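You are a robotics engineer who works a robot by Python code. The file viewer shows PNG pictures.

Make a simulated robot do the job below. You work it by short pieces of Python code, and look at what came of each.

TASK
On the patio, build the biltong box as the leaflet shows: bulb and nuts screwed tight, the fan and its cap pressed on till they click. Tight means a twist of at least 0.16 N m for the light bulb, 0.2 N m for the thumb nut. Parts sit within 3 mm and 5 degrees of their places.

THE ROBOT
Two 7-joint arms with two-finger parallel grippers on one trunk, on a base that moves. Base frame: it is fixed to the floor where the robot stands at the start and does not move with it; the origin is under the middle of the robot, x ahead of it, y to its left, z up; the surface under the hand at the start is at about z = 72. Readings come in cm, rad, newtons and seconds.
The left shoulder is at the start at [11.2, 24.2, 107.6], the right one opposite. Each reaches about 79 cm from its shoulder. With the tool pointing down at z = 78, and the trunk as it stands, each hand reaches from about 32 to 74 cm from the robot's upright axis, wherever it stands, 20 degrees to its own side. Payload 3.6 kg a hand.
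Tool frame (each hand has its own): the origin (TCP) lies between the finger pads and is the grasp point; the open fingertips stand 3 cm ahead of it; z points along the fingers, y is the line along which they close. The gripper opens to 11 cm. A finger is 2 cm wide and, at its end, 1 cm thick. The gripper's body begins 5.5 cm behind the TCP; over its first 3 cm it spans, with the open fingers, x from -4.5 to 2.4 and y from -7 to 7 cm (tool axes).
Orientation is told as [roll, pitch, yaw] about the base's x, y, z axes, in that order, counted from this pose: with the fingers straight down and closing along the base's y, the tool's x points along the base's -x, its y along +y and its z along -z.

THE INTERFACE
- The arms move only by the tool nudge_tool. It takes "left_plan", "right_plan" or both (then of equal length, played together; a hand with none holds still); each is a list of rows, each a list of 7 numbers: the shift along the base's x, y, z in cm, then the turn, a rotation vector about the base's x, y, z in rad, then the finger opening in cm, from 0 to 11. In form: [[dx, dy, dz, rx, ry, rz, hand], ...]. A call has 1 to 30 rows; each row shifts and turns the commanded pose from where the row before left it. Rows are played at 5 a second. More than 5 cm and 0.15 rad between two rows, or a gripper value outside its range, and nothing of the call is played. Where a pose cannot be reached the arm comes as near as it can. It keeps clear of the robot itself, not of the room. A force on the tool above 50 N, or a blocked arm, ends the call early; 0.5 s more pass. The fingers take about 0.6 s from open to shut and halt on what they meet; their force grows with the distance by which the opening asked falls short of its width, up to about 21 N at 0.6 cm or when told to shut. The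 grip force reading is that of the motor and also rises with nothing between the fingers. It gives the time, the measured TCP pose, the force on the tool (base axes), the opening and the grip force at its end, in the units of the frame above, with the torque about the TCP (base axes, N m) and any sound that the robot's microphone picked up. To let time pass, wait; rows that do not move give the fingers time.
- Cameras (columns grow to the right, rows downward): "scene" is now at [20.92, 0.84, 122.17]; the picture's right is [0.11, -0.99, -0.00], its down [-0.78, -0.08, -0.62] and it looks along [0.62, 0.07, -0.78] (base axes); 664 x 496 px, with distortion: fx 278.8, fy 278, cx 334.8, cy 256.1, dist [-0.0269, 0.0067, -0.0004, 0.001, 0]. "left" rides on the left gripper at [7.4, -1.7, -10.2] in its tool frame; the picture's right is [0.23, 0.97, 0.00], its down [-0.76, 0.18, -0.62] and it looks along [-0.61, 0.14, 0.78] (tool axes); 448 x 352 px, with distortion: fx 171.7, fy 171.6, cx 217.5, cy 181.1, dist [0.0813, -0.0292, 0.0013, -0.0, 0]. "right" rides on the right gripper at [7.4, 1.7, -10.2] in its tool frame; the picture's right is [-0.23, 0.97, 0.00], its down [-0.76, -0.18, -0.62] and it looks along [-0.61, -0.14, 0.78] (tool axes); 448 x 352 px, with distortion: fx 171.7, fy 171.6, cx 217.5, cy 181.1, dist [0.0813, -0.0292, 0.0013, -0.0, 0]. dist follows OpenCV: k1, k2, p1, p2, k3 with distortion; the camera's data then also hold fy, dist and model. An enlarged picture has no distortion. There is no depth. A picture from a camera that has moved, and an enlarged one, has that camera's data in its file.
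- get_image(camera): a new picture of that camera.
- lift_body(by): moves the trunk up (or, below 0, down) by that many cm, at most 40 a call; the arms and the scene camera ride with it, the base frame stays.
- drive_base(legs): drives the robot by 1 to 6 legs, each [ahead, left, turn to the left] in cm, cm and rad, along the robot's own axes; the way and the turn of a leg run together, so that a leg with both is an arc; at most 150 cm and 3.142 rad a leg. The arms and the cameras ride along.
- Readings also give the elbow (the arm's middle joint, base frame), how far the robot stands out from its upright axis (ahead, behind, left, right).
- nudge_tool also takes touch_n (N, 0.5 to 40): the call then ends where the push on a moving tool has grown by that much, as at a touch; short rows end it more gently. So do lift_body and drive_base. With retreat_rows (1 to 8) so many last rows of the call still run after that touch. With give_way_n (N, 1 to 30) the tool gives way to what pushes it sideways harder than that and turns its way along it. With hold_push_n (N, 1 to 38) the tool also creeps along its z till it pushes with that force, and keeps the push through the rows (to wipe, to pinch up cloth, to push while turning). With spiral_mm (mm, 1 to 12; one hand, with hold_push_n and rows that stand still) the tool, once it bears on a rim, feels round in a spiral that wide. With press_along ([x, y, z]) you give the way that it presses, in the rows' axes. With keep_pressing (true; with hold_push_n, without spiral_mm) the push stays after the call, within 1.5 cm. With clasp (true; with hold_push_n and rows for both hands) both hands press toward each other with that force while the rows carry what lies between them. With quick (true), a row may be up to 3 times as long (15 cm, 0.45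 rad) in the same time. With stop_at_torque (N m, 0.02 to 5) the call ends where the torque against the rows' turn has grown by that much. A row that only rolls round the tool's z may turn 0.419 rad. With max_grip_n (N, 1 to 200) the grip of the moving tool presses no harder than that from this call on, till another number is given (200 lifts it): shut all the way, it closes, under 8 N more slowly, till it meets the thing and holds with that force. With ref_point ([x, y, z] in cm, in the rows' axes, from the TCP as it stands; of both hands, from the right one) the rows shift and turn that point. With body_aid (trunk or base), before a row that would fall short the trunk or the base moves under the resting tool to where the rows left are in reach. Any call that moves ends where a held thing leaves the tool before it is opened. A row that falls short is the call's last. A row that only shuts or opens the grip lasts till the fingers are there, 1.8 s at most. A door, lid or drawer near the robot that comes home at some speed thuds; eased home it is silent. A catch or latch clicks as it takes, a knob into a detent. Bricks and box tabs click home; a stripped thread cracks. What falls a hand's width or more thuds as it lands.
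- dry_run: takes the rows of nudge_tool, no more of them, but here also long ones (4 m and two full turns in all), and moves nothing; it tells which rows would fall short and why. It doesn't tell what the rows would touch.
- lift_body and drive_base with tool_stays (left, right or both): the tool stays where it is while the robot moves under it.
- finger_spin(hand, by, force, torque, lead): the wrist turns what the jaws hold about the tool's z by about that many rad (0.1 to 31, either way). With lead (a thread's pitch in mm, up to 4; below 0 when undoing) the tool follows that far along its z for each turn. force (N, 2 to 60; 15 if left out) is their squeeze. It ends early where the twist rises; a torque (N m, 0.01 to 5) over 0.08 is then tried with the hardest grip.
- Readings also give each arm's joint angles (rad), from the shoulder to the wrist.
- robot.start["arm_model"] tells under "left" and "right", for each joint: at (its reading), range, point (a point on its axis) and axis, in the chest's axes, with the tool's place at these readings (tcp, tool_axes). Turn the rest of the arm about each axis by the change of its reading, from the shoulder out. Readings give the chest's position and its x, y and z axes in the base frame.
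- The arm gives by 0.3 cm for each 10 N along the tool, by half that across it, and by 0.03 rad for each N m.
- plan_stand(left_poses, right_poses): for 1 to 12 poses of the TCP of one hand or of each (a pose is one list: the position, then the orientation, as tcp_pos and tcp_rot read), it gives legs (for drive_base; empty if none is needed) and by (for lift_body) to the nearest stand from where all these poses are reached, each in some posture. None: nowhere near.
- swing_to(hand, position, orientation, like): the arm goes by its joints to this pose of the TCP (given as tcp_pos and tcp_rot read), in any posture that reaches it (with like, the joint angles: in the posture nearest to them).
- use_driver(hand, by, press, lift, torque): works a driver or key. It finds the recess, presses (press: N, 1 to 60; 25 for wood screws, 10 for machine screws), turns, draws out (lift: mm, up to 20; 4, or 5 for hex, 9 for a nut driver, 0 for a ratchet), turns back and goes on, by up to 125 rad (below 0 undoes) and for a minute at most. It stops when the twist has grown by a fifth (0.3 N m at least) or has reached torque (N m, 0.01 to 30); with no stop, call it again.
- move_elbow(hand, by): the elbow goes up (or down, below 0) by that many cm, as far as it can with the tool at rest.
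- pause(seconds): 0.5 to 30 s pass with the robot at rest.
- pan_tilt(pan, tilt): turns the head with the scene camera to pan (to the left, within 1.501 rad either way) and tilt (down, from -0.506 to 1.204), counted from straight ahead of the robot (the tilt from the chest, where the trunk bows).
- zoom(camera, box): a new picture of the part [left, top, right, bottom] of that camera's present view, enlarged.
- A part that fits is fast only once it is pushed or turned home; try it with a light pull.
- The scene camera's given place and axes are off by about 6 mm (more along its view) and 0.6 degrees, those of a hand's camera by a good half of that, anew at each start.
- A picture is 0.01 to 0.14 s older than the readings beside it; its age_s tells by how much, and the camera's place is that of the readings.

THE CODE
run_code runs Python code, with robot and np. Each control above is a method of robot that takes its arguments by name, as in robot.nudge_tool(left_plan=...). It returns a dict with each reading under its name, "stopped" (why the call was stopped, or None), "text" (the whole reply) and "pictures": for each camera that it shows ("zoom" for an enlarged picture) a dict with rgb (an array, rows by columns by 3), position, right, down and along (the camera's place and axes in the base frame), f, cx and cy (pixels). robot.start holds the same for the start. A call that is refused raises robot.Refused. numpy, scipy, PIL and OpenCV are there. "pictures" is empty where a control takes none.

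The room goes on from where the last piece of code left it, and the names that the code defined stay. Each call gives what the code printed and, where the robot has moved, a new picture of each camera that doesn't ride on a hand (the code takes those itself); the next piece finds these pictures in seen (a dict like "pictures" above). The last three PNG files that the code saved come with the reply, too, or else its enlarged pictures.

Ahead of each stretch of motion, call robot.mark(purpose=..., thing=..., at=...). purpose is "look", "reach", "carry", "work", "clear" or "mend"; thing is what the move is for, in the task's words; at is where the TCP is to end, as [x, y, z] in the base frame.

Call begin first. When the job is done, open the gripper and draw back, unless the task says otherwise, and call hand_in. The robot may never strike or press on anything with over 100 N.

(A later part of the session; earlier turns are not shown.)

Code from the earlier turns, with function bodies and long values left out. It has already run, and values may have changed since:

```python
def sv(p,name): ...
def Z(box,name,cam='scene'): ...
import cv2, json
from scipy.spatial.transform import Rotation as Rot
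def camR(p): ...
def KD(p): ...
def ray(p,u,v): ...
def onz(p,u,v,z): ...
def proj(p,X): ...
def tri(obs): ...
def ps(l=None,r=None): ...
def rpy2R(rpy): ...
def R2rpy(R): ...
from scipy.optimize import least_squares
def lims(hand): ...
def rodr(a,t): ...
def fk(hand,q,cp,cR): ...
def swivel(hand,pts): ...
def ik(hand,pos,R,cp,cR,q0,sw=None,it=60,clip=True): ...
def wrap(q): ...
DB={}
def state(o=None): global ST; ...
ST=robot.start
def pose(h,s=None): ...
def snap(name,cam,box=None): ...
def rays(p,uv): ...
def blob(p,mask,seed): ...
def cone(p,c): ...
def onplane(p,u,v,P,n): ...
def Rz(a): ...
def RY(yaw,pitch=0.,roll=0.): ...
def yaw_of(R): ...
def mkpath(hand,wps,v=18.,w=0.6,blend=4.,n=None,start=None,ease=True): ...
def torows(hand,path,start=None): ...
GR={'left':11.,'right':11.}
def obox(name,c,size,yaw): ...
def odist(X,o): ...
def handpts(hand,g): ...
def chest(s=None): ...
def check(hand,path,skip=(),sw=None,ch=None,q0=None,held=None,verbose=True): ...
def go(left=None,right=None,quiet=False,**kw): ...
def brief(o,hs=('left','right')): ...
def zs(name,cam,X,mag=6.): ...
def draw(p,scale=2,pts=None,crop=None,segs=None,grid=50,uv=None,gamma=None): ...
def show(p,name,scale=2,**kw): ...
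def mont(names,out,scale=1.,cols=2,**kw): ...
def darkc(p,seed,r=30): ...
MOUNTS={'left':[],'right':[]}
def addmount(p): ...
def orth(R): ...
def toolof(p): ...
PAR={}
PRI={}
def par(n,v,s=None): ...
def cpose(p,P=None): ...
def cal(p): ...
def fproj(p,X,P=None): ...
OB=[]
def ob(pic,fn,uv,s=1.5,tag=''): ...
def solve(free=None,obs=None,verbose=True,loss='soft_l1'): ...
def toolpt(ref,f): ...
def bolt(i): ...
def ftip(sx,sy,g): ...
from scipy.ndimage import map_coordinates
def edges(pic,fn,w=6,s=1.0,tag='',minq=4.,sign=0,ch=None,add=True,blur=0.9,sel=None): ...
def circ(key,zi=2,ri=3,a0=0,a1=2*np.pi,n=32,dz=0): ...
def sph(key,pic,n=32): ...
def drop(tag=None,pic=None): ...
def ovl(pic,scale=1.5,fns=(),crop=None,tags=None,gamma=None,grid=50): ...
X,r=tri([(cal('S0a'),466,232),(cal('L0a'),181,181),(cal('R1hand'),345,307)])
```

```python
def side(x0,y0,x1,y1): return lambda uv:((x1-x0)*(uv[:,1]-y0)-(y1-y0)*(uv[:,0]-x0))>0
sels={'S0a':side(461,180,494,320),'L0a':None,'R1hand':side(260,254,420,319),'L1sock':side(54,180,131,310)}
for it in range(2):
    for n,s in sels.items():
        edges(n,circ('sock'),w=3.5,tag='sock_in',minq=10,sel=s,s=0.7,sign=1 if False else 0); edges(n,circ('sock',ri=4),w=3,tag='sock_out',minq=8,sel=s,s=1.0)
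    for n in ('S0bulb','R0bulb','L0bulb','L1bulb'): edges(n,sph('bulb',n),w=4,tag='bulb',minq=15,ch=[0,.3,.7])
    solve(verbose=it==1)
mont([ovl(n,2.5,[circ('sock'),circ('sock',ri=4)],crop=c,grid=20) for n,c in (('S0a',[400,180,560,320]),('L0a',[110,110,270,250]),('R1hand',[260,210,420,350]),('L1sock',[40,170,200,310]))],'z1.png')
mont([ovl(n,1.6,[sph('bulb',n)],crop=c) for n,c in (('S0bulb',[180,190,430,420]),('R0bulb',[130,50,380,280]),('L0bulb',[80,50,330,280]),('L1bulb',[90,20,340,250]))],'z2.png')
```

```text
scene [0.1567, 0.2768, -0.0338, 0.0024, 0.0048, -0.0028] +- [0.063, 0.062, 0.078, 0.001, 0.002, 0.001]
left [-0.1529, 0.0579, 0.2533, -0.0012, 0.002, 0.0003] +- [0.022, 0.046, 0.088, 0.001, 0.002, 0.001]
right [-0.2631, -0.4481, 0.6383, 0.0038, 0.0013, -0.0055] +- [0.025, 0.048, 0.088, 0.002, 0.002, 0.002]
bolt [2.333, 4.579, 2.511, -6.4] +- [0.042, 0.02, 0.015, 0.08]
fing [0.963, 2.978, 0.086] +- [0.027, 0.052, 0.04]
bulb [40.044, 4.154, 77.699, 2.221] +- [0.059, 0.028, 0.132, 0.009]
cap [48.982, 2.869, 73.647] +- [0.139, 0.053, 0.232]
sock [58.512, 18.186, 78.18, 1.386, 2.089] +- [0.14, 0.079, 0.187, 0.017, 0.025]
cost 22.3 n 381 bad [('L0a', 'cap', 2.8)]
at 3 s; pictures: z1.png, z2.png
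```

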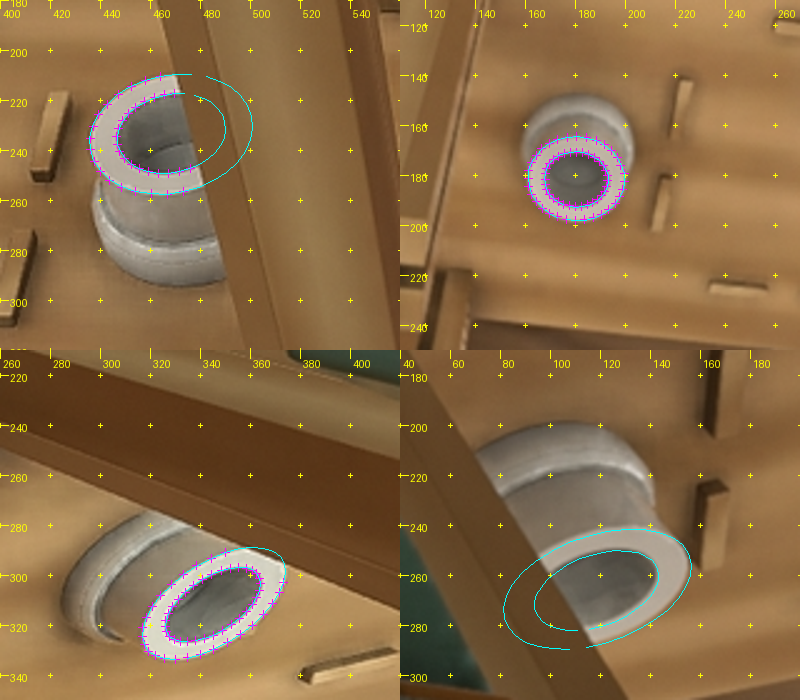

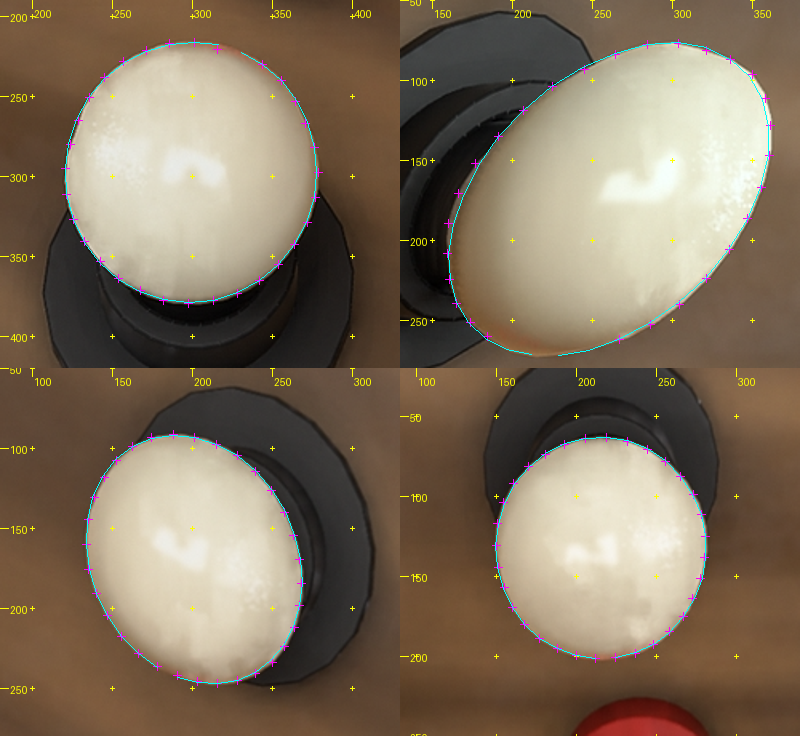

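```python
_last={}
def cur(h):
    p=dict(robot.get_image(camera=h)['pictures'][h]); p['cam']=h; p['st']=ST
    key=tuple(ST[h+'_tcp_pos'])
    if _last.get(h)!=key:
        t,R=toolof(p)
        if np.linalg.norm(t-ST[h+'_tcp_pos'])<0.25: addmount(p)
        _last[h]=key
    return toolof(p)
_last={'left':tuple(ST['left_tcp_pos']),'right':tuple(ST['right_tcp_pos'])}
def mv(left=None,right=None,v=18.,w=0.6,blend=4.,chk=True,dry=False,ease=True,skip=(),held={},n=None,**kw):
    """plan from the present pose through waypoints and play"""
    W={h:x for h,x in (('left',left),('right',right)) if x}; S={h:(*cur(h),GR[h]) for h in W}
    paths={h:mkpath(h,W[h],v,w,blend,start=S[h],ease=ease,n=n) for h in W}
    n=max(len(p) for p in paths.values()); paths={h:mkpath(h,W[h],v,w,blend,start=S[h],ease=ease,n=n) for h in W}
    rows={h:torows(h,paths[h],S[h]) for h in W}
    if chk or dry:
        for h in W: check(h,paths[h],skip=skip,held=held.get(h))
    k=int(np.ceil(n/30)); m=int(np.ceil(n/k))
    if dry:
        st_=int(np.ceil(n/30)); 
        rr={h+'_plan':torows(h,paths[h][::-1][::st_][::-1],S[h]) for h in W}
        print(robot.dry_run(**rr)['text']); return paths
    for i in range(0,n,m):
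        o=robot.nudge_tool(**{h+'_plan':r[i:i+m] for h,r in rows.items()},**kw); state(o)
        for h in rows: GR[h]=rows[h][i:i+m][-1][6]
        if o['stopped']: break
    brief(o,list(W)); 
    for h in W: t,R=cur(h); print('   true',h,t,np.round(R2rpy(R),3).tolist())
    return o
def nud(h,rows,quiet=False,**kw):
    o=robot.nudge_tool(**{h+'_plan':[[float(x) for x in r] for r in rows]},**kw); state(o); GR[h]=float(rows[-1][6])
    if not quiet: brief(o,[h])
    return o
def grip(h,g,**kw): return nud(h,[[0,0,0,0,0,0,g]],**kw)
o=mv(left=[([40.05,4.15,78.9],-0.5,6.5)],v=12)
zs('L2bulb','left',PAR['bulb'][:3],2); 
show(ovl('L2bulb',1.5,[sph('bulb','L2bulb')]) and cal('L2bulb'),'z1.png',1.5,segs=[sph('bulb','L2bulb')(PAR)])
a=snap('S2leaf','scene',[165,55,335,202]); show(a,'z2.png',1.7,grid=0)
```

```text
left 7 rows; ik err 0.000 margin [0.96 0.73 0.65 0.41 0.73 1.23 1.3 ] {'fingers': (5.9, 'FR', 0), 'body': (3.9, 'FR', 0), 'cam': (13.3, 'wood', 5), 'wrist': (4.5, 'FR', 6), 'forearm': (2.7, 'FR', 6), 'upper': (2.8, 'FL', 6)}
t 4.5 stopped: None {}
  left [40.25, 4.33, 78.9] [-0.004, 0.0, -0.506] F [-0.8, 0.6, 0.2] T [-0.01, 0.01, -0.01] gap 6.54 0.1 elb [41.6, 32.06, 105.26] q [ 1.78  0.35 -1.86  2.04  1.86 -1.57  1.68]
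  TEXT: left joints allow a turn about the tool's z of: [4.887, -1.396]
   true left [40.16  4.2  78.94] [-0.006, 0.001, -0.504]
at 5 s; pictures: scene, z1.png, z2.png
```

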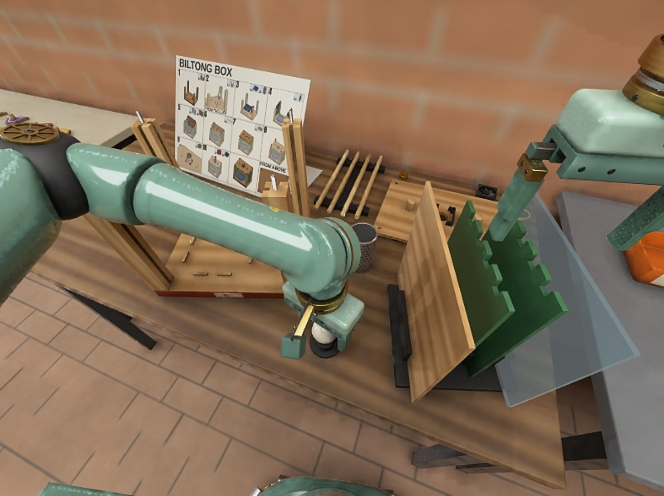

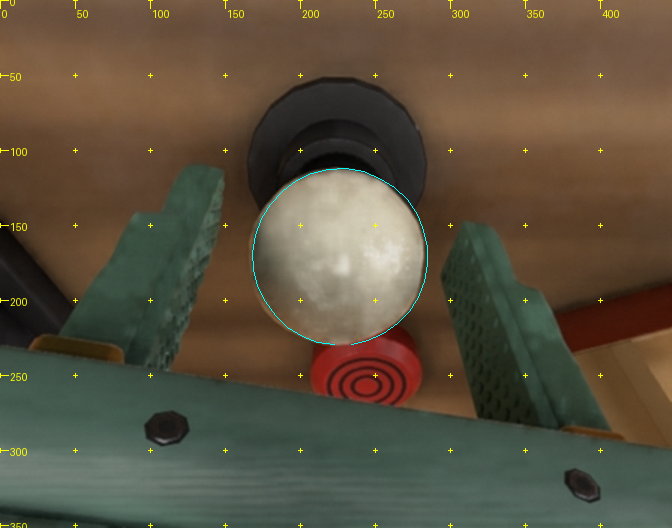

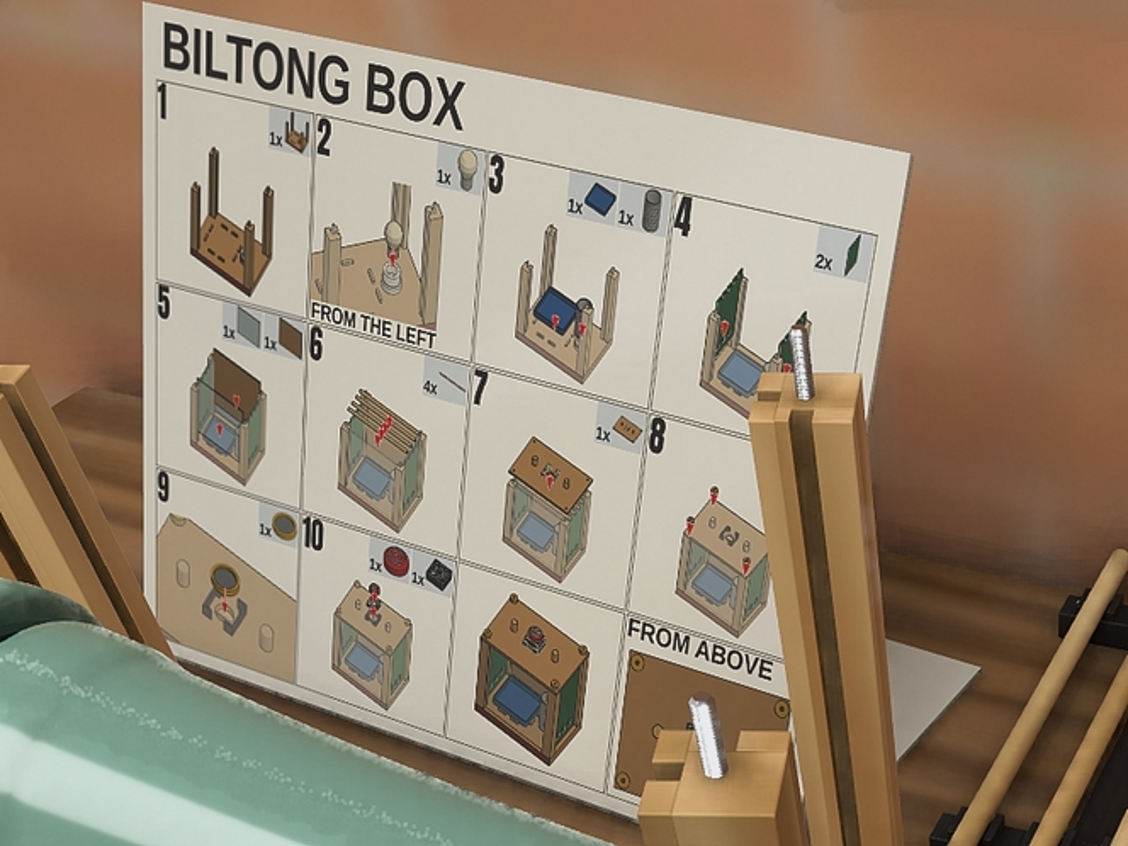

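```python
a=snap('S2l1','scene',[228,112,300,166]); b=snap('S2l2','scene',[222,148,294,202]); c=snap('S2l3','scene',[172,100,244,154])
show(a,'z1.png',1.5,grid=0); show(b,'z2.png',1.5,grid=0); show(c,'z3.png',1.5,grid=0)
edges('L2bulb',sph('bulb','L2bulb'),w=5,tag='bulb',minq=12,ch=[0,.3,.7]); ob('L2bulb','cap',(244,257),1.5)
solve(); t,R=cur('left'); print((PAR['bulb'][:3]-t)@R)
```

```text
scene [0.0334, 0.287, -0.026, 0.003, 0.0074, -0.0025] +- [0.064, 0.062, 0.08, 0.001, 0.002, 0.001]
left [-0.0536, 0.0598, 0.2846, -0.0017, -0.0008, 0.0] +- [0.021, 0.046, 0.09, 0.001, 0.002, 0.001]
right [-0.2537, -0.4483, 0.6451, 0.0036, 0.0006, -0.005] +- [0.024, 0.048, 0.089, 0.002, 0.002, 0.002]
bolt [2.32, 4.586, 2.516, -6.391] +- [0.043, 0.02, 0.015, 0.082]
fing [0.962, 2.975, 0.081] +- [0.027, 0.053, 0.04]
bulb [40.073, 4.152, 77.681, 2.221] +- [0.053, 0.027, 0.109, 0.008]
cap [48.997, 2.847, 73.67] +- [0.119, 0.05, 0.185]
sock [58.55, 18.155, 78.179, 1.384, 2.087] +- [0.119, 0.067, 0.16, 0.017, 0.024]
cost 30.0 n 412 bad [('L0a', 'cap', 2.8)]
[ 0.06 -0.07  1.26]
at 5 s; pictures: z1.png, z2.png, z3.png
```

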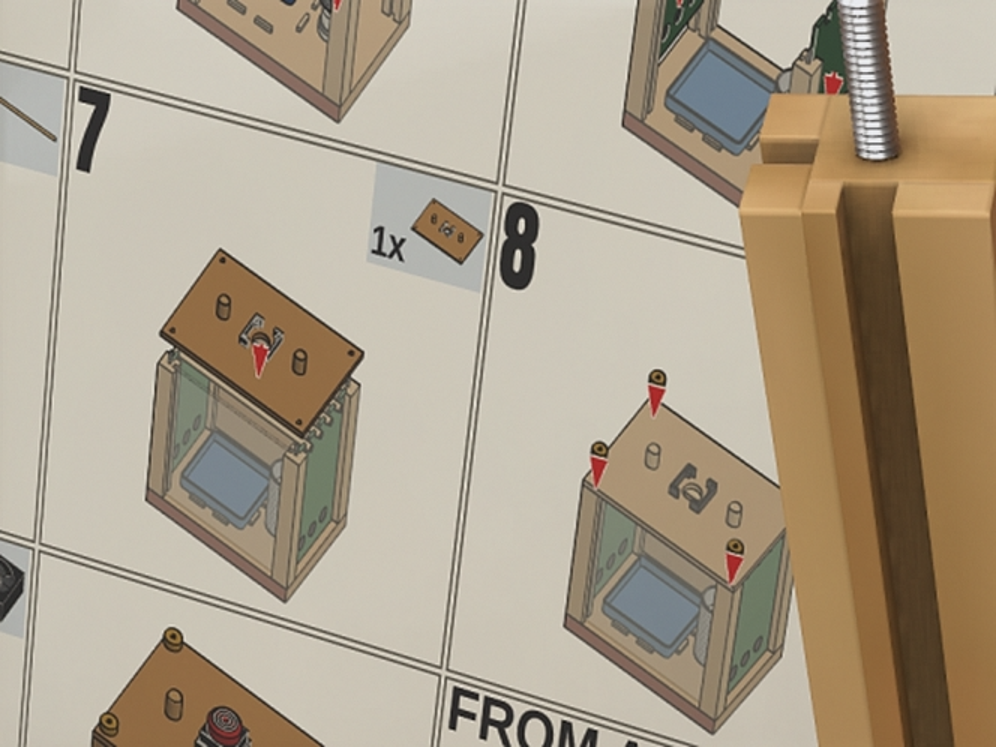

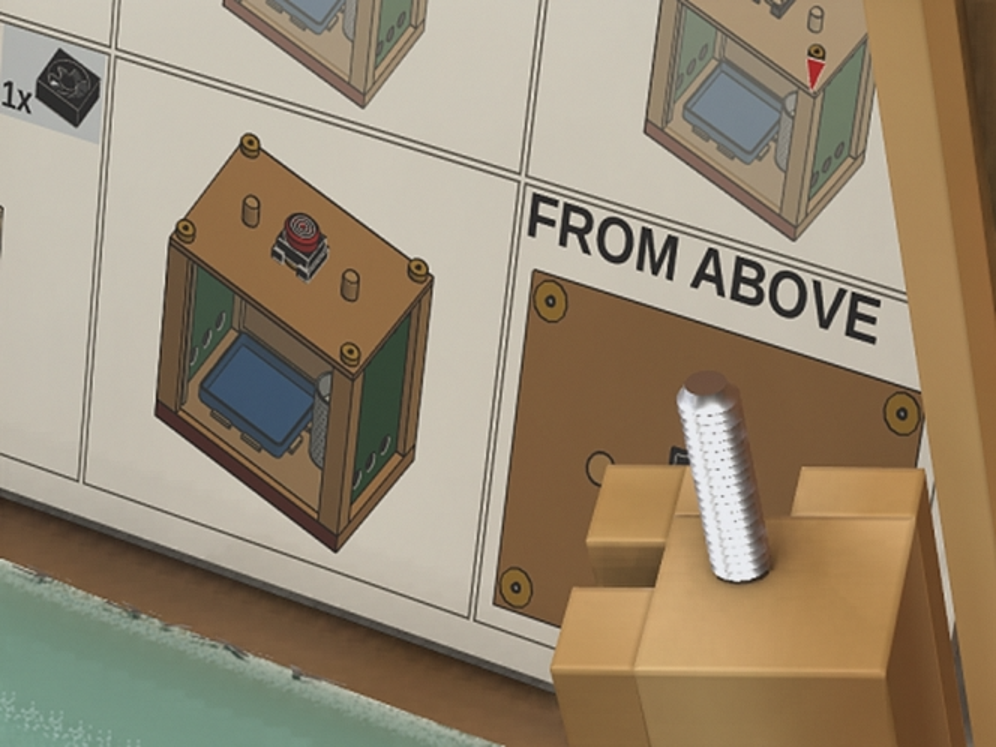

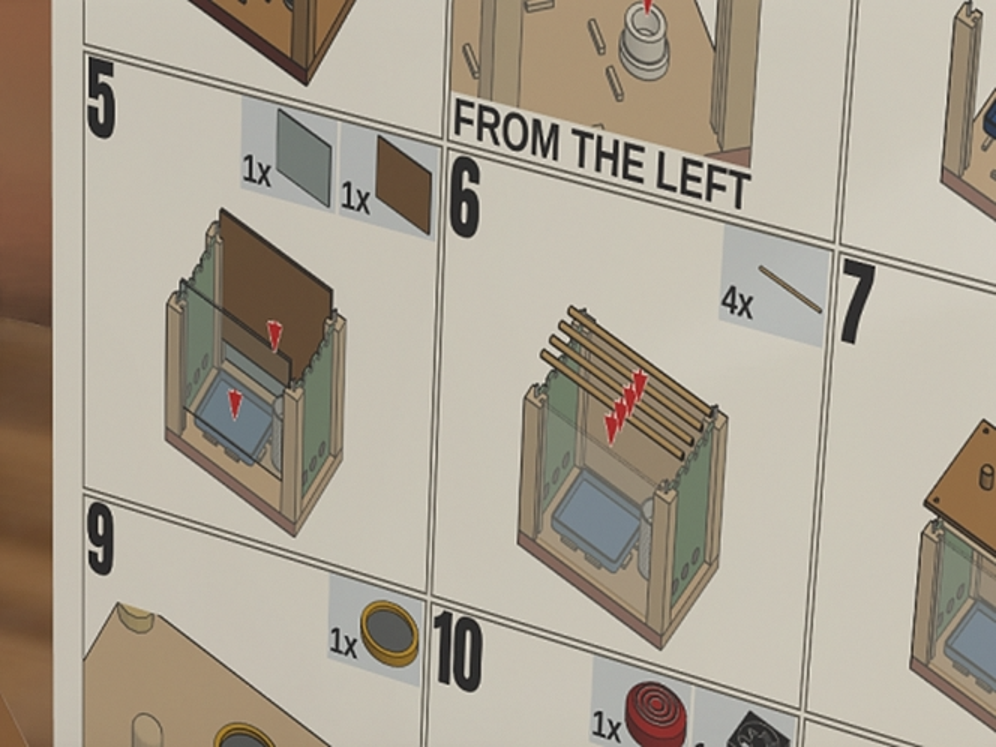

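```python
robot.mark(purpose='reach',thing='light bulb',at=[40.1,4.15,78.9])
o=grip('left',0,max_grip_n=15)
par('box',[58,25.8,0.103,74.5]); par('base',[10,14.5,2.4]); par('stud',[9,13.3,24,2.4])
def B(P,X):
    c,s=np.cos(P['box'][2]),np.sin(P['box'][2]); X=np.array(X,float)
    return X@np.array([[c,s,0],[-s,c,0],[0,0,1]])+[P['box'][0],P['box'][1],P['box'][3]]
def toB(X):
    return (np.array(X,float)-[PAR['box'][0],PAR['box'][1],PAR['box'][3]])@Rz(PAR['box'][2])
SG=dict(FR=(-1,-1),FL=(-1,1),BR=(1,-1),BL=(1,1))
def studtip(k): return lambda P:B(P,[SG[k][0]*P['stud'][0],SG[k][1]*P['stud'][1],P['stud'][2]+P['stud'][3]])
def studfoot(k): return lambda P:B(P,[SG[k][0]*P['stud'][0],SG[k][1]*P['stud'][1],P['stud'][2]])
def corner(k,bot=0): return lambda P:B(P,[SG[k][0]*P['base'][0],SG[k][1]*P['base'][1],-bot*P['base'][2]])
D=lambda u,v,s:((u+.5)/s-.5,(v+.5)/s-.5)
ob('S2l2',studtip('FR'),D(706,384,1.5),2,'studFR'); ob('S2l2',studfoot('FR'),D(740,567,1.5),3,'studFRf'); ob('L0a',studtip('FR'),(87,240),2,'studFR')
ob('S1st3',studtip('BR'),D(701,471,1.5),2,'studBR'); ob('S1st3',studfoot('BR'),D(712,579,1.5),3,'studBRf')
ob('S0hand',studtip('FL'),(159,387),1.5,'studFL'); ob('S0hand',studtip('BL'),(306,248),1.5,'studBL'); ob('L0',studtip('FL'),(361,201),1,'studFL')
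ob('S0a',corner('FR'),(573,407),1.5,'c'); ob('S0a',corner('FL'),(85,400),1.5,'c'); ob('S0a',corner('FR',1),(576,426),2,'c'); ob('S0a',corner('FL',1),(103,419),2,'c')
ob('S0bulb',corner('FR'),(163,78),2,'c'); ob('S0bulb',corner('FR',1),(169,113),3,'c')
ob('L0a',corner('FR'),(120,59),1.5,'c'); ob('L0a',corner('FL'),(406,100),2,'c'); ob('R1hand',corner('FR'),(247,201),2,'c'); ob('R1hand',corner('FR',1),(232,198),2,'c')
solve(verbose=['box','base','stud','sock','scene','left'])
print(toB(PAR['sock'][:3]))
for k in SG: print(k,studtip(k)(PAR))
```

```text
t 6.2 stopped: None {}
  left [40.23, 4.28, 78.9] [-0.004, 0.003, -0.505] F [0.4, -0.3, 1.7] T [0.01, -0.05, 0.0] gap 4.36 12.4 elb [41.44, 32.42, 105.38] q [ 1.79  0.35 -1.86  2.04  1.86 -1.57  1.68]
  TEXT: left joints allow a turn about the tool's z of: [4.887, -1.396]
scene [0.0671, 0.2937, -0.0494, 0.0032, 0.0063, -0.0027] +- [0.061, 0.06, 0.079, 0.001, 0.002, 0.001]
left [-0.0538, 0.0562, 0.2564, -0.002, -0.0005, 0.0002] +- [0.02, 0.046, 0.089, 0.001, 0.002, 0.001]
sock [58.537, 18.179, 78.204, 1.388, 2.091] +- [0.118, 0.066, 0.157, 0.017, 0.024]
box [57.772, 25.577, 0.091, 74.502] +- [0.165, 0.114, 0.002, 0.21]
base [10.63, 14.789, 2.224] +- [0.12, 0.065, 0.134]
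stud [9.304, 13.239, 24.344, 2.071] +- [0.071, 0.064, 0.141, 0.054]
cost 35.7 n 459 bad [('L0a', 'cap', 2.8), ('L0a', 'studFR', 3.4)]
[ 0.09 -7.44  3.7 ]
FR [ 49.71  11.55 100.92]
FL [ 47.3   37.92 100.92]
BR [ 68.24  13.24 100.92]
BL [ 65.83  39.61 100.92]
at 6 s; pictures: scene
```

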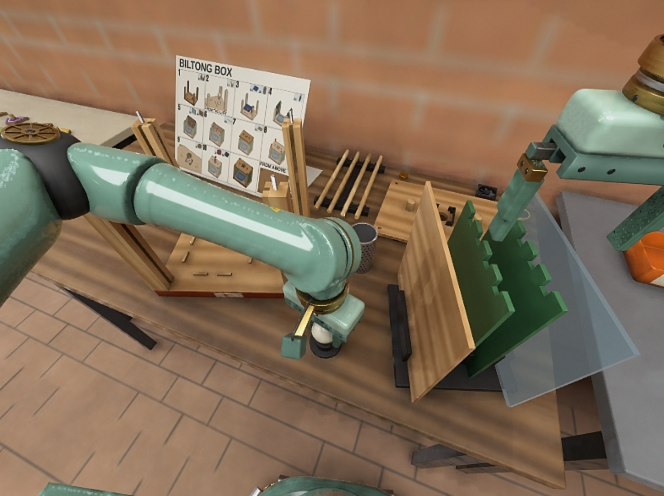

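```python
def setposts():
    for k in SG:
        obox(k,B(PAR,[SG[k][0]*(PAR['stud'][0]-0.3),SG[k][1]*(PAR['stud'][1]-0.3),12.2]),[3.0,3.0,24.4],PAR['box'][2]); obox(k+'s',studtip(k)(PAR)-[0,0,1],[.6,.6,2],0)
setposts()
HB=np.array([[x,y,z] for x in(-1.4,1.4) for y in(-1.4,1.4) for z in(3,5,6.7)])
wp=[([40.1,4.3,92],None,None),([42,7,108.5],None,None),([57.5,18.2,108.5],None,None),([58.5,18.2,88],None,None)]
pp=mv(left=wp,dry=True,held={'left':HB},blend=6)
wp2=[([40.1,4.3,92],None,None),([42,22,99],None,None),([56,22,97],None,None),([58.5,18.2,88],None,None)]
pp=mv(left=wp2,dry=True,held={'left':HB},blend=6)
```

```text
left 22 rows; ik err 0.000 margin [0.65 0.75 0.72 0.42 0.05 0.64 1.26] {'fingers': (4.6, 'FRs', 11), 'body': (2.6, 'FR', 18), 'cam': (3.9, 'FR', 21), 'wrist': (2.8, 'BR', 21), 'forearm': (3.0, 'FR', 0), 'upper': (3.2, 'FLs', 0), 'held': (1.3, 'FRs', 11)}
every row is in reach
left 19 rows; ik err 0.000 margin [0.69 0.75 0.72 0.31 0.35 0.93 1.28] {'fingers': (5.9, 'FR', 7), 'body': (1.4, 'FR', 6), 'cam': (3.9, 'FR', 18), 'wrist': (2.8, 'BR', 18), 'forearm': (3.0, 'FR', 0), 'upper': (3.2, 'FLs', 0), 'held': (5.4, 'FR', 7)}
every row is in reach
at 6 s; pictures: scene
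```

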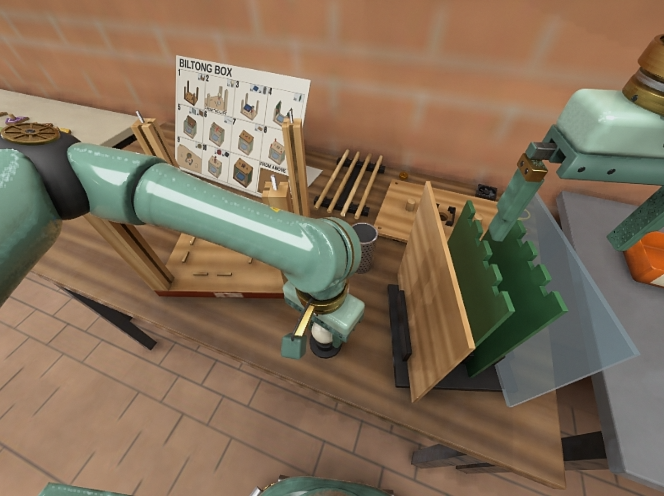

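```python
def sphsil(p,c,r,n=24):
    A=np.linspace(0,2*np.pi,n+1); d=c-p['position']; L=np.linalg.norm(d); d=d/L
    a=np.cross(d,[0.3,1,0.1]); a/=np.linalg.norm(a); b=np.cross(d,a)
    return c-d*r*r/L+(np.outer(np.cos(A),a)+np.outer(np.sin(A),b))*r*np.sqrt(1-r*r/L/L)
a=cal(snap('S2arm','scene',[0,90,400,390]))
t,R,pts,ax=fk('left',ST['left_joint angles'],*chest())
segs=[sphsil(a,pts[5],6),sphsil(a,pts[5],4),sphsil(a,pts[3],6),sphsil(a,pts[4],4),np.array([pts[5],pts[5]-ax[5]*6]),np.array([pts[3],pts[4],pts[5],t])]
H,nf,nb=handpts('left',4.4)
show(a,'z1.png',1.6,segs=segs,grid=0,pts=t+np.array([[x,y,z] for x in(5.5,10) for y in(-4,.6) for z in(-14,-8.5)])@R.T)
print(pts,ax[5])
```

```text
[[ 11.14  17.37 107.58]
 [ 11.14  24.17 107.58]
 [ 19.93  27.37 107.19]
 [ 41.35  32.22 105.41]
 [ 42.89  23.08 102.64]
 [ 40.09   4.31  97.83]
 [ 40.07   4.3   92.33]] [-0.71  0.5   0.5 ]
at 6 s; pictures: z1.png
```

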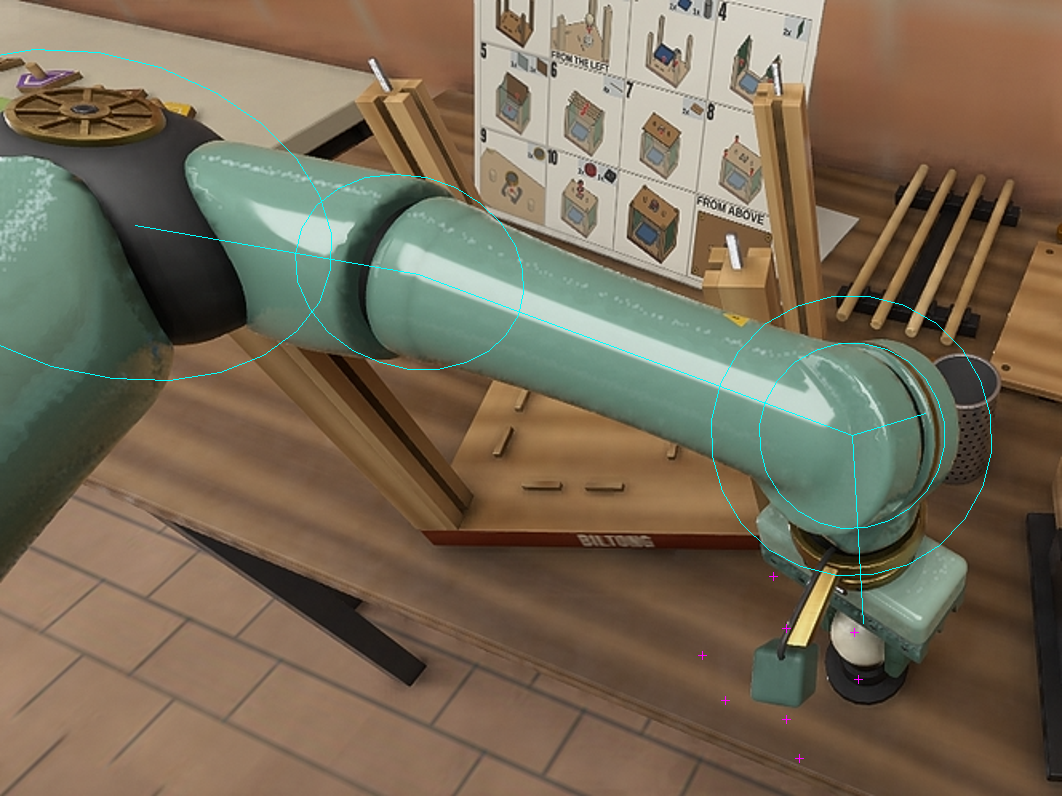

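```python
robot.mark(purpose='carry',thing='light bulb',at=[58.5,18.2,83])
wp=[([40.15,4.2,90],None,None),([41.5,13,105],None,None),([54,20,106],None,None),([58.5,18.2,98],None,None),([58.5,18.2,87],None,None)]
pp=mkpath('left',wp,blend=5,start=(*cur('left'),0)); check('left',pp,held=HB)
```

```text
left 21 rows; ik err 0.000 margin [0.65 0.75 0.72 0.4  0.13 0.74 1.28] {'fingers': (4.0, 'FRs', 11), 'body': (2.0, 'FR', 5), 'cam': (3.9, 'FR', 20), 'wrist': (2.6, 'BR', 20), 'forearm': (3.0, 'FR', 0), 'upper': (3.2, 'FLs', 0), 'held': (1.8, 'FR', 11)}
at 6 s; pictures: none, as the robot has not moved
```

```python
wp=[([40.15,4.2,90],None,None),([41,14,105.5],None,None),([54,21,106.5],None,None),([58.5,18.2,98],None,None),([58.5,18.2,87],None,None)]
o=mv(left=wp,blend=5,held={'left':HB})
zs('L3sock','left',PAR['sock'][:3]+[0,0,3],3); zs('S3sock','scene',PAR['sock'][:3]+[0,0,4],5); snap('L3','left'); zs('R3sock','right',PAR['sock'][:3]+[0,0,4],3)
mont([ovl('L3sock',1.6,[circ('sock'),circ('sock',ri=4)]),ovl('L3',1.6)],'z1.png'); mont([ovl('S3sock',1.1,[circ('sock')]),ovl('R3sock',1.5,[circ('sock')])],'z2.png')
```

```text
left 21 rows; ik err 0.000 margin [0.63 0.75 0.72 0.39 0.11 0.73 1.28] {'fingers': (5.0, 'FR', 10), 'body': (2.1, 'FR', 5), 'cam': (3.9, 'FR', 20), 'wrist': (2.6, 'BR', 20), 'forearm': (3.0, 'FR', 0), 'upper': (3.2, 'FLs', 0), 'held': (2.8, 'FR', 10)}
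t 11.0 stopped: None {}
  left [58.44, 18.27, 87.18] [-0.005, 0.003, -0.506] F [-0.1, 0.2, -0.4] T [-0.02, -0.01, -0.03] gap 4.36 12.0 elb [38.65, 39.63, 107.56] q [ 1.84  0.6  -1.63  1.51  2.16 -1.83  0.99]
  TEXT: left joints allow a turn about the tool's z of: [4.538, -2.443]
   true left [58.49 18.23 87.04] [-0.006, 0.004, -0.504]
at 11 s; pictures: scene, z1.png, z2.png
```

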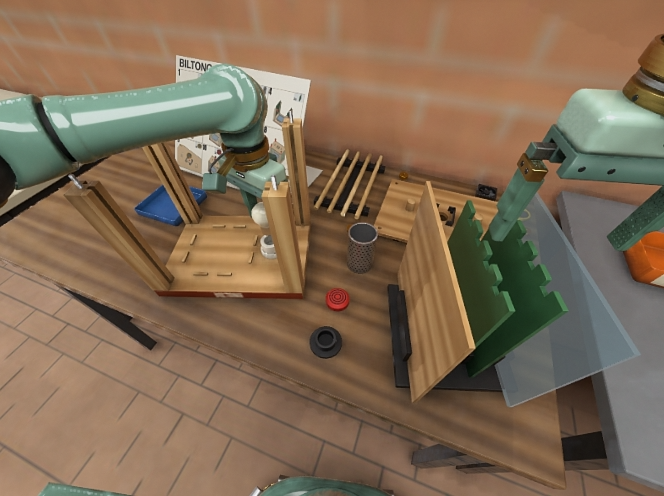

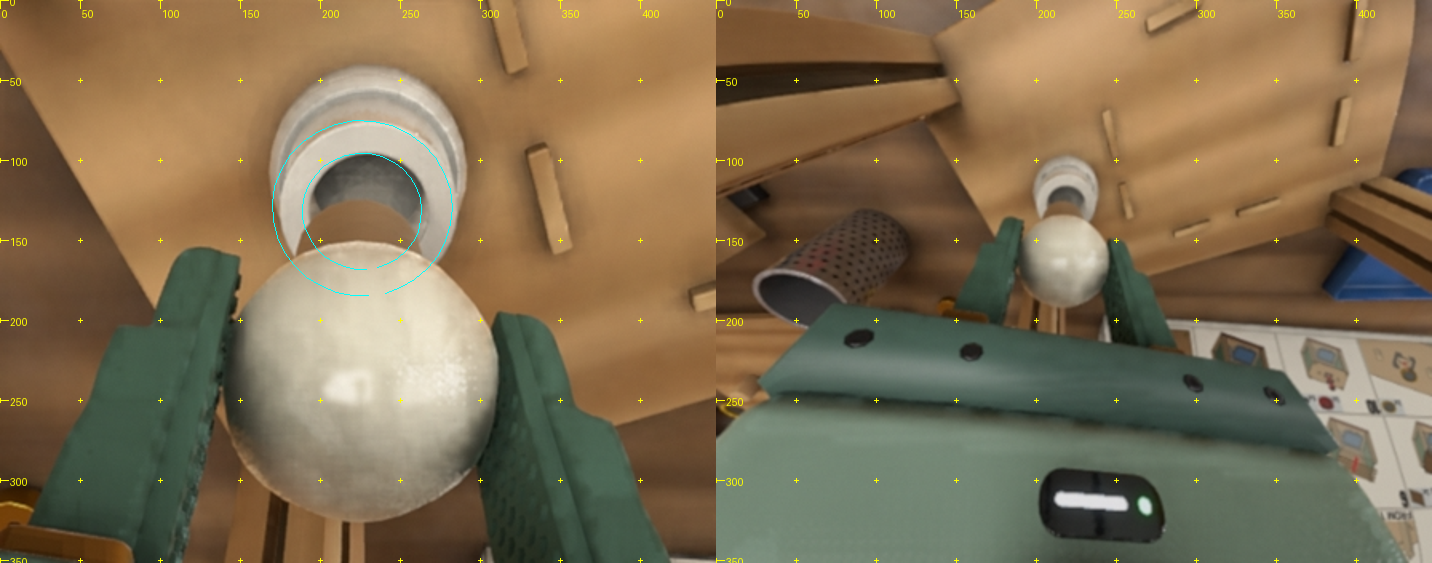

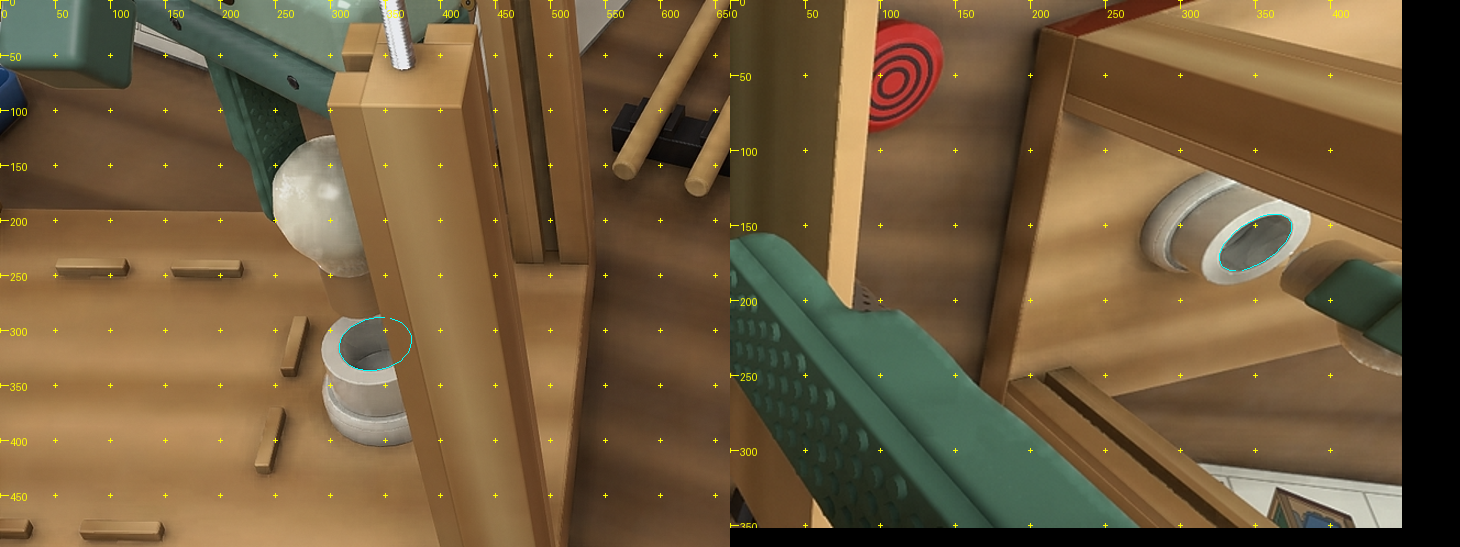

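```python
def cpose(p,P=None):
    P=P or PAR; d=P[p['cam']]; R=p.get('_R')
    if R is None: R=p['_R']=orth(camR(p))
    o=p['position']+R@d[:3]; R2=R@rodv(d[3:])
    k=p.get('_stop')
    if k in P:
        e=P[k]; Re=rodv(e[3:]); c=p['_piv']; o=c+Re@(o-c)+e[:3]; R2=Re@R2
    return o,R2
def rodv(v):
    t=np.sqrt(v@v); return np.eye(3) if t<1e-12 else rodr(v/t,t)
def stopkey(p):
    if p['cam']=='scene' : return 'e_scene_%d_%d_%d_%d_%d'%(*np.round(p['position']/2),*np.round(p['along'][:2]*20))
    t=toolof(p); return 'e_%s_%d_%d_%d_%d'%(p['cam'],*np.round(t[0]*2),np.round(yaw_of(t[1])*20))
def setstop(p,s=None):
    if p['cam']=='scene': return
    k=stopkey(p); p['_stop']=k; p['_piv']=toolof(p)[0]
    if k not in PAR: par(k,np.zeros(6),s or [.05,.05,.05,.0015,.0015,.0015])
for n,p in DB.items():
    if p['cam']!='scene' and any(o[0]==n for o in OB) or n in('L3sock','L1','L3','R3sock'): setstop(p)
def toolP(ref,P):
    p=DB[ref]; 
    if '_tool' not in p or p.get('_nm')!=len(MOUNTS[p['cam']]): p['_tool']=toolof(p); p['_nm']=len(MOUNTS[p['cam']])
    t,R=p['_tool']; k=p.get('_stop')
    if k in P: e=P[k]; return t+e[:3],rodv(e[3:])@R
    return t,R
def toolpt(ref,f): 
    def fn(P):
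        t,R=toolP(ref,P); return t+f(P)@R.T
    return fn
drop('bolt1');drop('bolt2');drop('bolt3');drop('bolt4');drop('ftip')
for n,ref,i,s,r in (('L1fa','L1',4,(81,257),36),('L1fa','L1',3,(296,287),32),('L1fb','L1',2,(193,285),26),('L1fb','L1',1,(347,306),24),('R1fa','R1fa',4,(139,318),28),('R1fa','R1fa',3,(298,299),28),('R1fb','R1fa',2,(99,331),32),('R1fb','R1fa',1,(324,304),40),('S0hand','L0',1,(160,173),14),('S0hand','L0',2,(224,177),14),('S0hand','L0',3,(384,184),14),('S0hand','L0',4,(452,186),14),('S1rh','R1fa',1,(355,154),22),('S1rh','R1fa',2,(469,161),22),('S1hand','L1',1,(96,151),13),('S1hand','L1',3,(377,322),14),('S1hand','L1',4,(468,378),14),('S3sock','L3',3,(266,75),10)):
    ob(n,toolpt(ref,bolt(i)),darkc(DB[n],s,r),2. if n[0]!='S' else 1.2,'bolt%d'%i)
for n,ref,sx,sy,g,uv in (('L1fa','L1',1,-1,7,(346,14)),('L1fb','L1',1,1,7,(76,7)),('L1fb','L1',-1,1,7,(50,64)),('R1fa','R1fa',1,-1,11,(333,6)),('R1fa','R1fa',-1,-1,11,(362,58)),('R1fb','R1fa',1,1,11,(94,13)),('R1fb','R1fa',-1,1,11,(92,77)),('S1rh','R1fa',-1,-1,11,(449,405)),('S1rh','R1fa',1,-1,11,(486,457)),('S0hand','L0',1,1,11,(321,403)),('S0hand','L0',-1,1,11,(343,378))):
    ob(n,toolpt(ref,ftip(sx,sy,g)),uv,3,'ftip')
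par('bulbh',[0.06,0,1.26],[.3,.03,.3])
def sphh(pic,ref,n=32):
    A=np.linspace(0,2*np.pi,n,endpoint=False)
    def fn(P):
        t,R=toolP(ref,P); o,_=cpose(DB[pic],P); c=t+R@P['bulbh']; r=P['bulb'][3]; d=c-o; L=np.linalg.norm(d); d/=L
        a=np.cross(d,[0.3,1,0.1]); a/=np.linalg.norm(a); b=np.cross(d,a)
        return c-d*r*r/L+(np.outer(np.cos(A),a)+np.outer(np.sin(A),b))*r*np.sqrt(1-r*r/L/L)
    return fn
for it in range(2):
    edges('L3sock',circ('sock'),w=7 if it==0 else 3,tag='sock_in',minq=10,sel=lambda uv:uv[:,1]<132,s=0.7)
    edges('L3sock',circ('sock',ri=4),w=7 if it==0 else 2.5,tag='sock_out',minq=5,sel=lambda uv:uv[:,1]<150,s=1,ch=[.33,.33,.33])
    edges('L3sock',sphh('L3sock','L3'),w=5,tag='bulbh',minq=10,s=1)
    edges('S3sock',sphh('S3sock','L3'),w=5,tag='bulbh',minq=10,s=1,sel=lambda uv:(uv[:,0]<300)&(uv[:,1]<235))
    edges('S3sock',circ('sock'),w=3,tag='sock_in',minq=10,sel=lambda uv:(uv[:,0]<348),s=0.7)
    edges('R3sock',circ('sock'),w=3,tag='sock_in',minq=10,s=0.7)
    edges('L1sock',circ('sock'),w=3,tag='sock_in',minq=10,sel=lambda uv:~sels['L1sock'](uv),s=0.7)
    solve(verbose=it==1)
t,R=toolP('L3',PAR); print('tool',t,'socket rel',PAR['sock'][:3]-t, 'bulb axis at socket height',(R@PAR['bulbh']))
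mont([ovl('L3sock',2,[circ('sock'),circ('sock',ri=4)],crop=[100,20,380,340]),ovl('S3sock',2,[circ('sock'),sphh('S3sock','L3')],crop=[200,100,480,420])],'z1.png')
```

```text
scene [0.1398, 0.255, -0.0608, 0.003, 0.004, -0.0015] +- [0.066, 0.077, 0.1, 0.002, 0.002, 0.001]
left [-0.0814, 0.0955, 0.24, -0.0024, 0.0038, 0.0011] +- [0.022, 0.048, 0.091, 0.002, 0.002, 0.001]
right [-0.2552, -0.4545, 0.6308, 0.0025, 0.001, -0.0036] +- [0.024, 0.049, 0.091, 0.002, 0.002, 0.002]
bolt [2.327, 4.587, 2.517, -6.404] +- [0.05, 0.015, 0.012, 0.082]
fing [0.961, 2.979, 0.084] +- [0.027, 0.051, 0.042]
bulb [40.127, 4.228, 77.623, 2.229] +- [0.061, 0.04, 0.103, 0.007]
cap [49.075, 2.946, 73.614] +- [0.125, 0.058, 0.194]
sock [58.703, 18.322, 78.08, 1.4, 2.091] +- [0.073, 0.054, 0.1, 0.01, 0.015]
box [57.975, 25.732, 0.09, 74.419] +- [0.17, 0.114, 0.003, 0.196]
base [10.75, 14.855, 2.23] +- [0.127, 0.064, 0.134]
stud [9.348, 13.342, 24.358, 2.083] +- [0.07, 0.067, 0.139, 0.054]
e_left_83_31_218_0 [0.026, -0.064, 0.018, -0.0, -0.0, -0.0] +- [0.045, 0.046, 0.037, 0.001, 0.001, 0.001]
e_right_84_-40_209_0 [0.002, 0.002, 0.007, -0.0, 0.0, 0.0] +- [0.043, 0.045, 0.039, 0.001, 0.001, 0.001]
e_left_80_9_176_-10 [-0.023, -0.009, -0.019, -0.0, -0.0, 0.0] +- [0.031, 0.031, 0.043, 0.001, 0.001, 0.001]
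e_left_80_8_158_-10 [0.003, 0.104, -0.024, 0.0, 0.0, -0.0] +- [0.036, 0.04, 0.045, 0.001, 0.001, 0.001]
e_left_117_36_174_-10 [0.018, -0.037, 0.023, -0.0, -0.0, -0.0] +- [0.042, 0.041, 0.04, 0.001, 0.001, 0.001]
bulbh [0.022, -0.015, 1.292] +- [0.058, 0.019, 0.093]
cost 39.7 n 643 bad [('L0a', 'cap', 2.8)]
tool [58.51 18.2  87.06] socket rel [ 0.19  0.13 -8.98] bulb axis at socket height [-0.04 -0.01 -1.29]
at 11 s; pictures: z1.png
```

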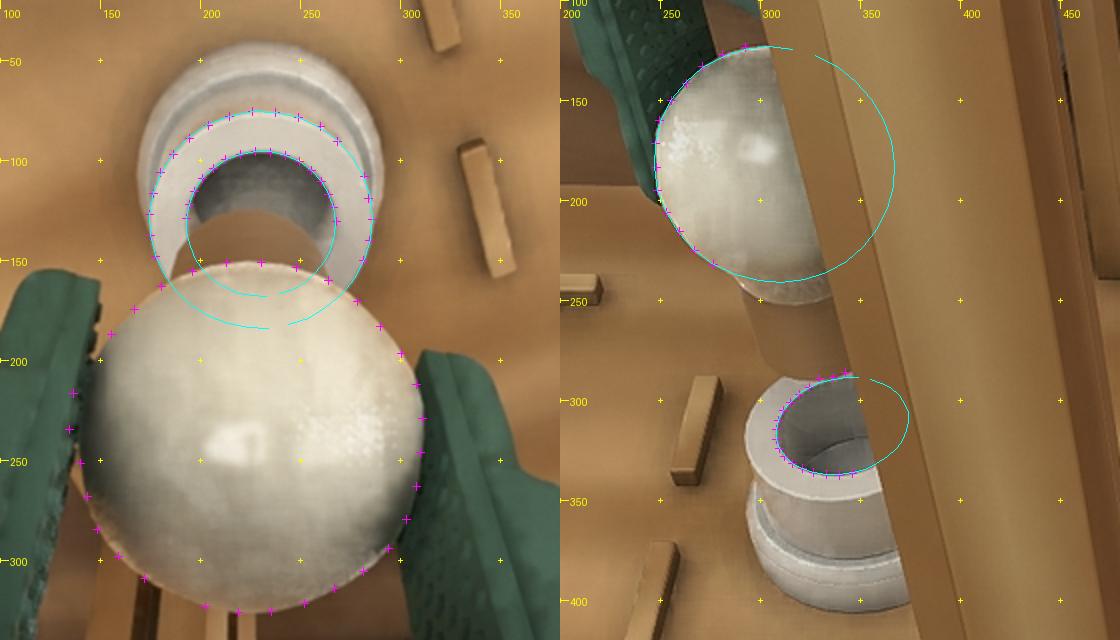

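```python
t,R=cur('left'); dr=Rot.from_matrix(RY(-0.5)@R.T).as_rotvec()
rows=[[0.1,0.07,-0.7,*(dr/2),0],[0.11,0.07,-0.8,*(dr/2),0]]+[[0,0,-0.3,0,0,0,0]]*11
o=nud('left',rows,touch_n=4); print(cur('left')[0])
zs('L4sock','left',PAR['sock'][:3]+[0,0,2],3); zs('S4sock','scene',PAR['sock'][:3]+[0,0,2],6); zs('R4sock','right',PAR['sock'][:3]+[0,0,2],5)
mont([ovl('S4sock',1.1,[circ('sock')]),ovl('R4sock',1.5,[circ('sock')])],'z2.png')
```

```text
t 13.8 stopped: stopped in row 11 (left hand): the force on the tool changed by as much as was asked; the commanded pose now lies on the row's line, as far along as the tool got {}
  left [58.65, 18.45, 83.52] [0.0, -0.004, -0.503] F [2.7, 1.2, 0.0] T [0.1, -0.05, 0.01] gap 4.35 12.5 elb [38.57, 39.09, 105.36] q [ 1.76  0.59 -1.63  1.5   2.06 -1.77  0.95]
  TEXT: left joints allow a turn about the tool's z of: [4.189, -2.443] | stopped in row 11 (left hand): the force on the tool changed by as much as was asked; the commanded pose now lies on the row's line, as far along as the tool got
[58.74 18.38 83.57]
at 14 s; pictures: scene, z2.png
```

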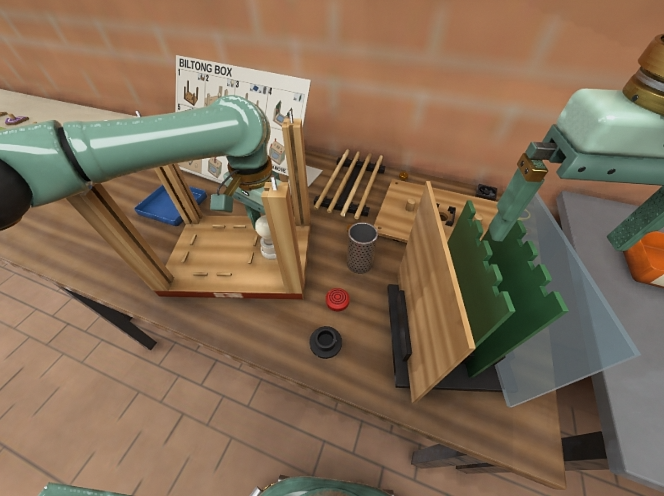

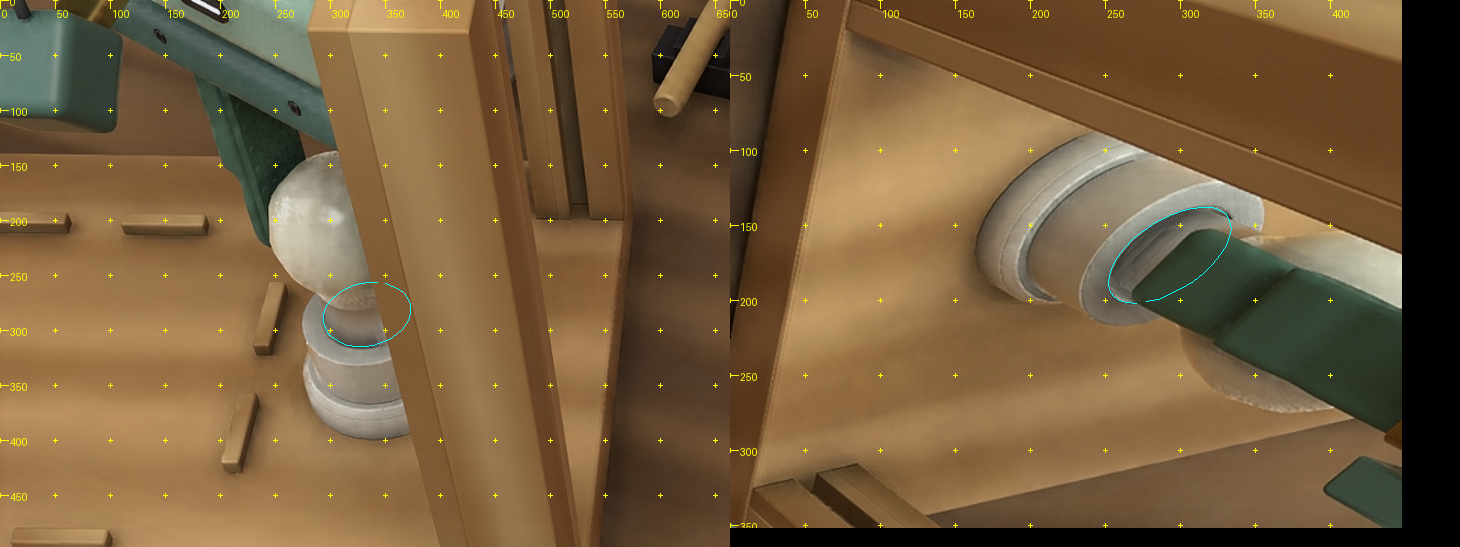

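```python
robot.mark(purpose='work',thing='light bulb',at=[58.75,18.4,82.8])
def turnrows(a,step,g,dz=0.,d0=(0,0,0)):
    n=int(np.ceil(abs(a)/step)); w=np.ones(n+1); w[0]=w[-1]=0.5; w/=w.sum()
    rows=[[0,0,dz*x,0,0,a*x,g] for x in w]
    for k in range(3): rows[0][k]+=d0[k]
    return rows
o=nud('left',turnrows(-2.3,0.22,0,d0=(0.03,0.01,0)),hold_push_n=3,stop_at_torque=0.12,max_grip_n=11); print(cur('left')[0])
zs('S5sock','scene',PAR['sock'][:3]+[0,0,2],6); snap('L5','left')
mont([ovl('S5sock',1.1,[circ('sock')]),ovl('L5',1.5,[circ('sock')])],'z2.png')
```

```text
t 16.7 stopped: stopped in row 10 (left hand): the arm was blocked (forearm on something outside); the commanded pose is now the measured one {}
  left [58.66, 18.49, 83.55] [0.006, -0.001, -2.09] F [-3.2, -1.4, -6.5] T [-0.02, 0.11, -0.01] gap 4.38 10.4 elb [38.01, 39.01, 102.23] q [ 1.61  0.58 -1.4   1.49  2.02 -1.95 -0.57]
  TEXT: left joints allow a turn about the tool's z of: [2.618, -4.014] | the left forearm leant on something, up to 43 N | hardest press of base, trunk or arm so far: 39 N | stops so far: 1 | stopped in row 10 (left hand): the arm was blocked (forearm on something outside); the commanded pose is now the measured one
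[58.61 18.45 83.54]
at 17 s; hardest press of base, trunk or arm so far: 39 N; pictures: scene, z2.png
```

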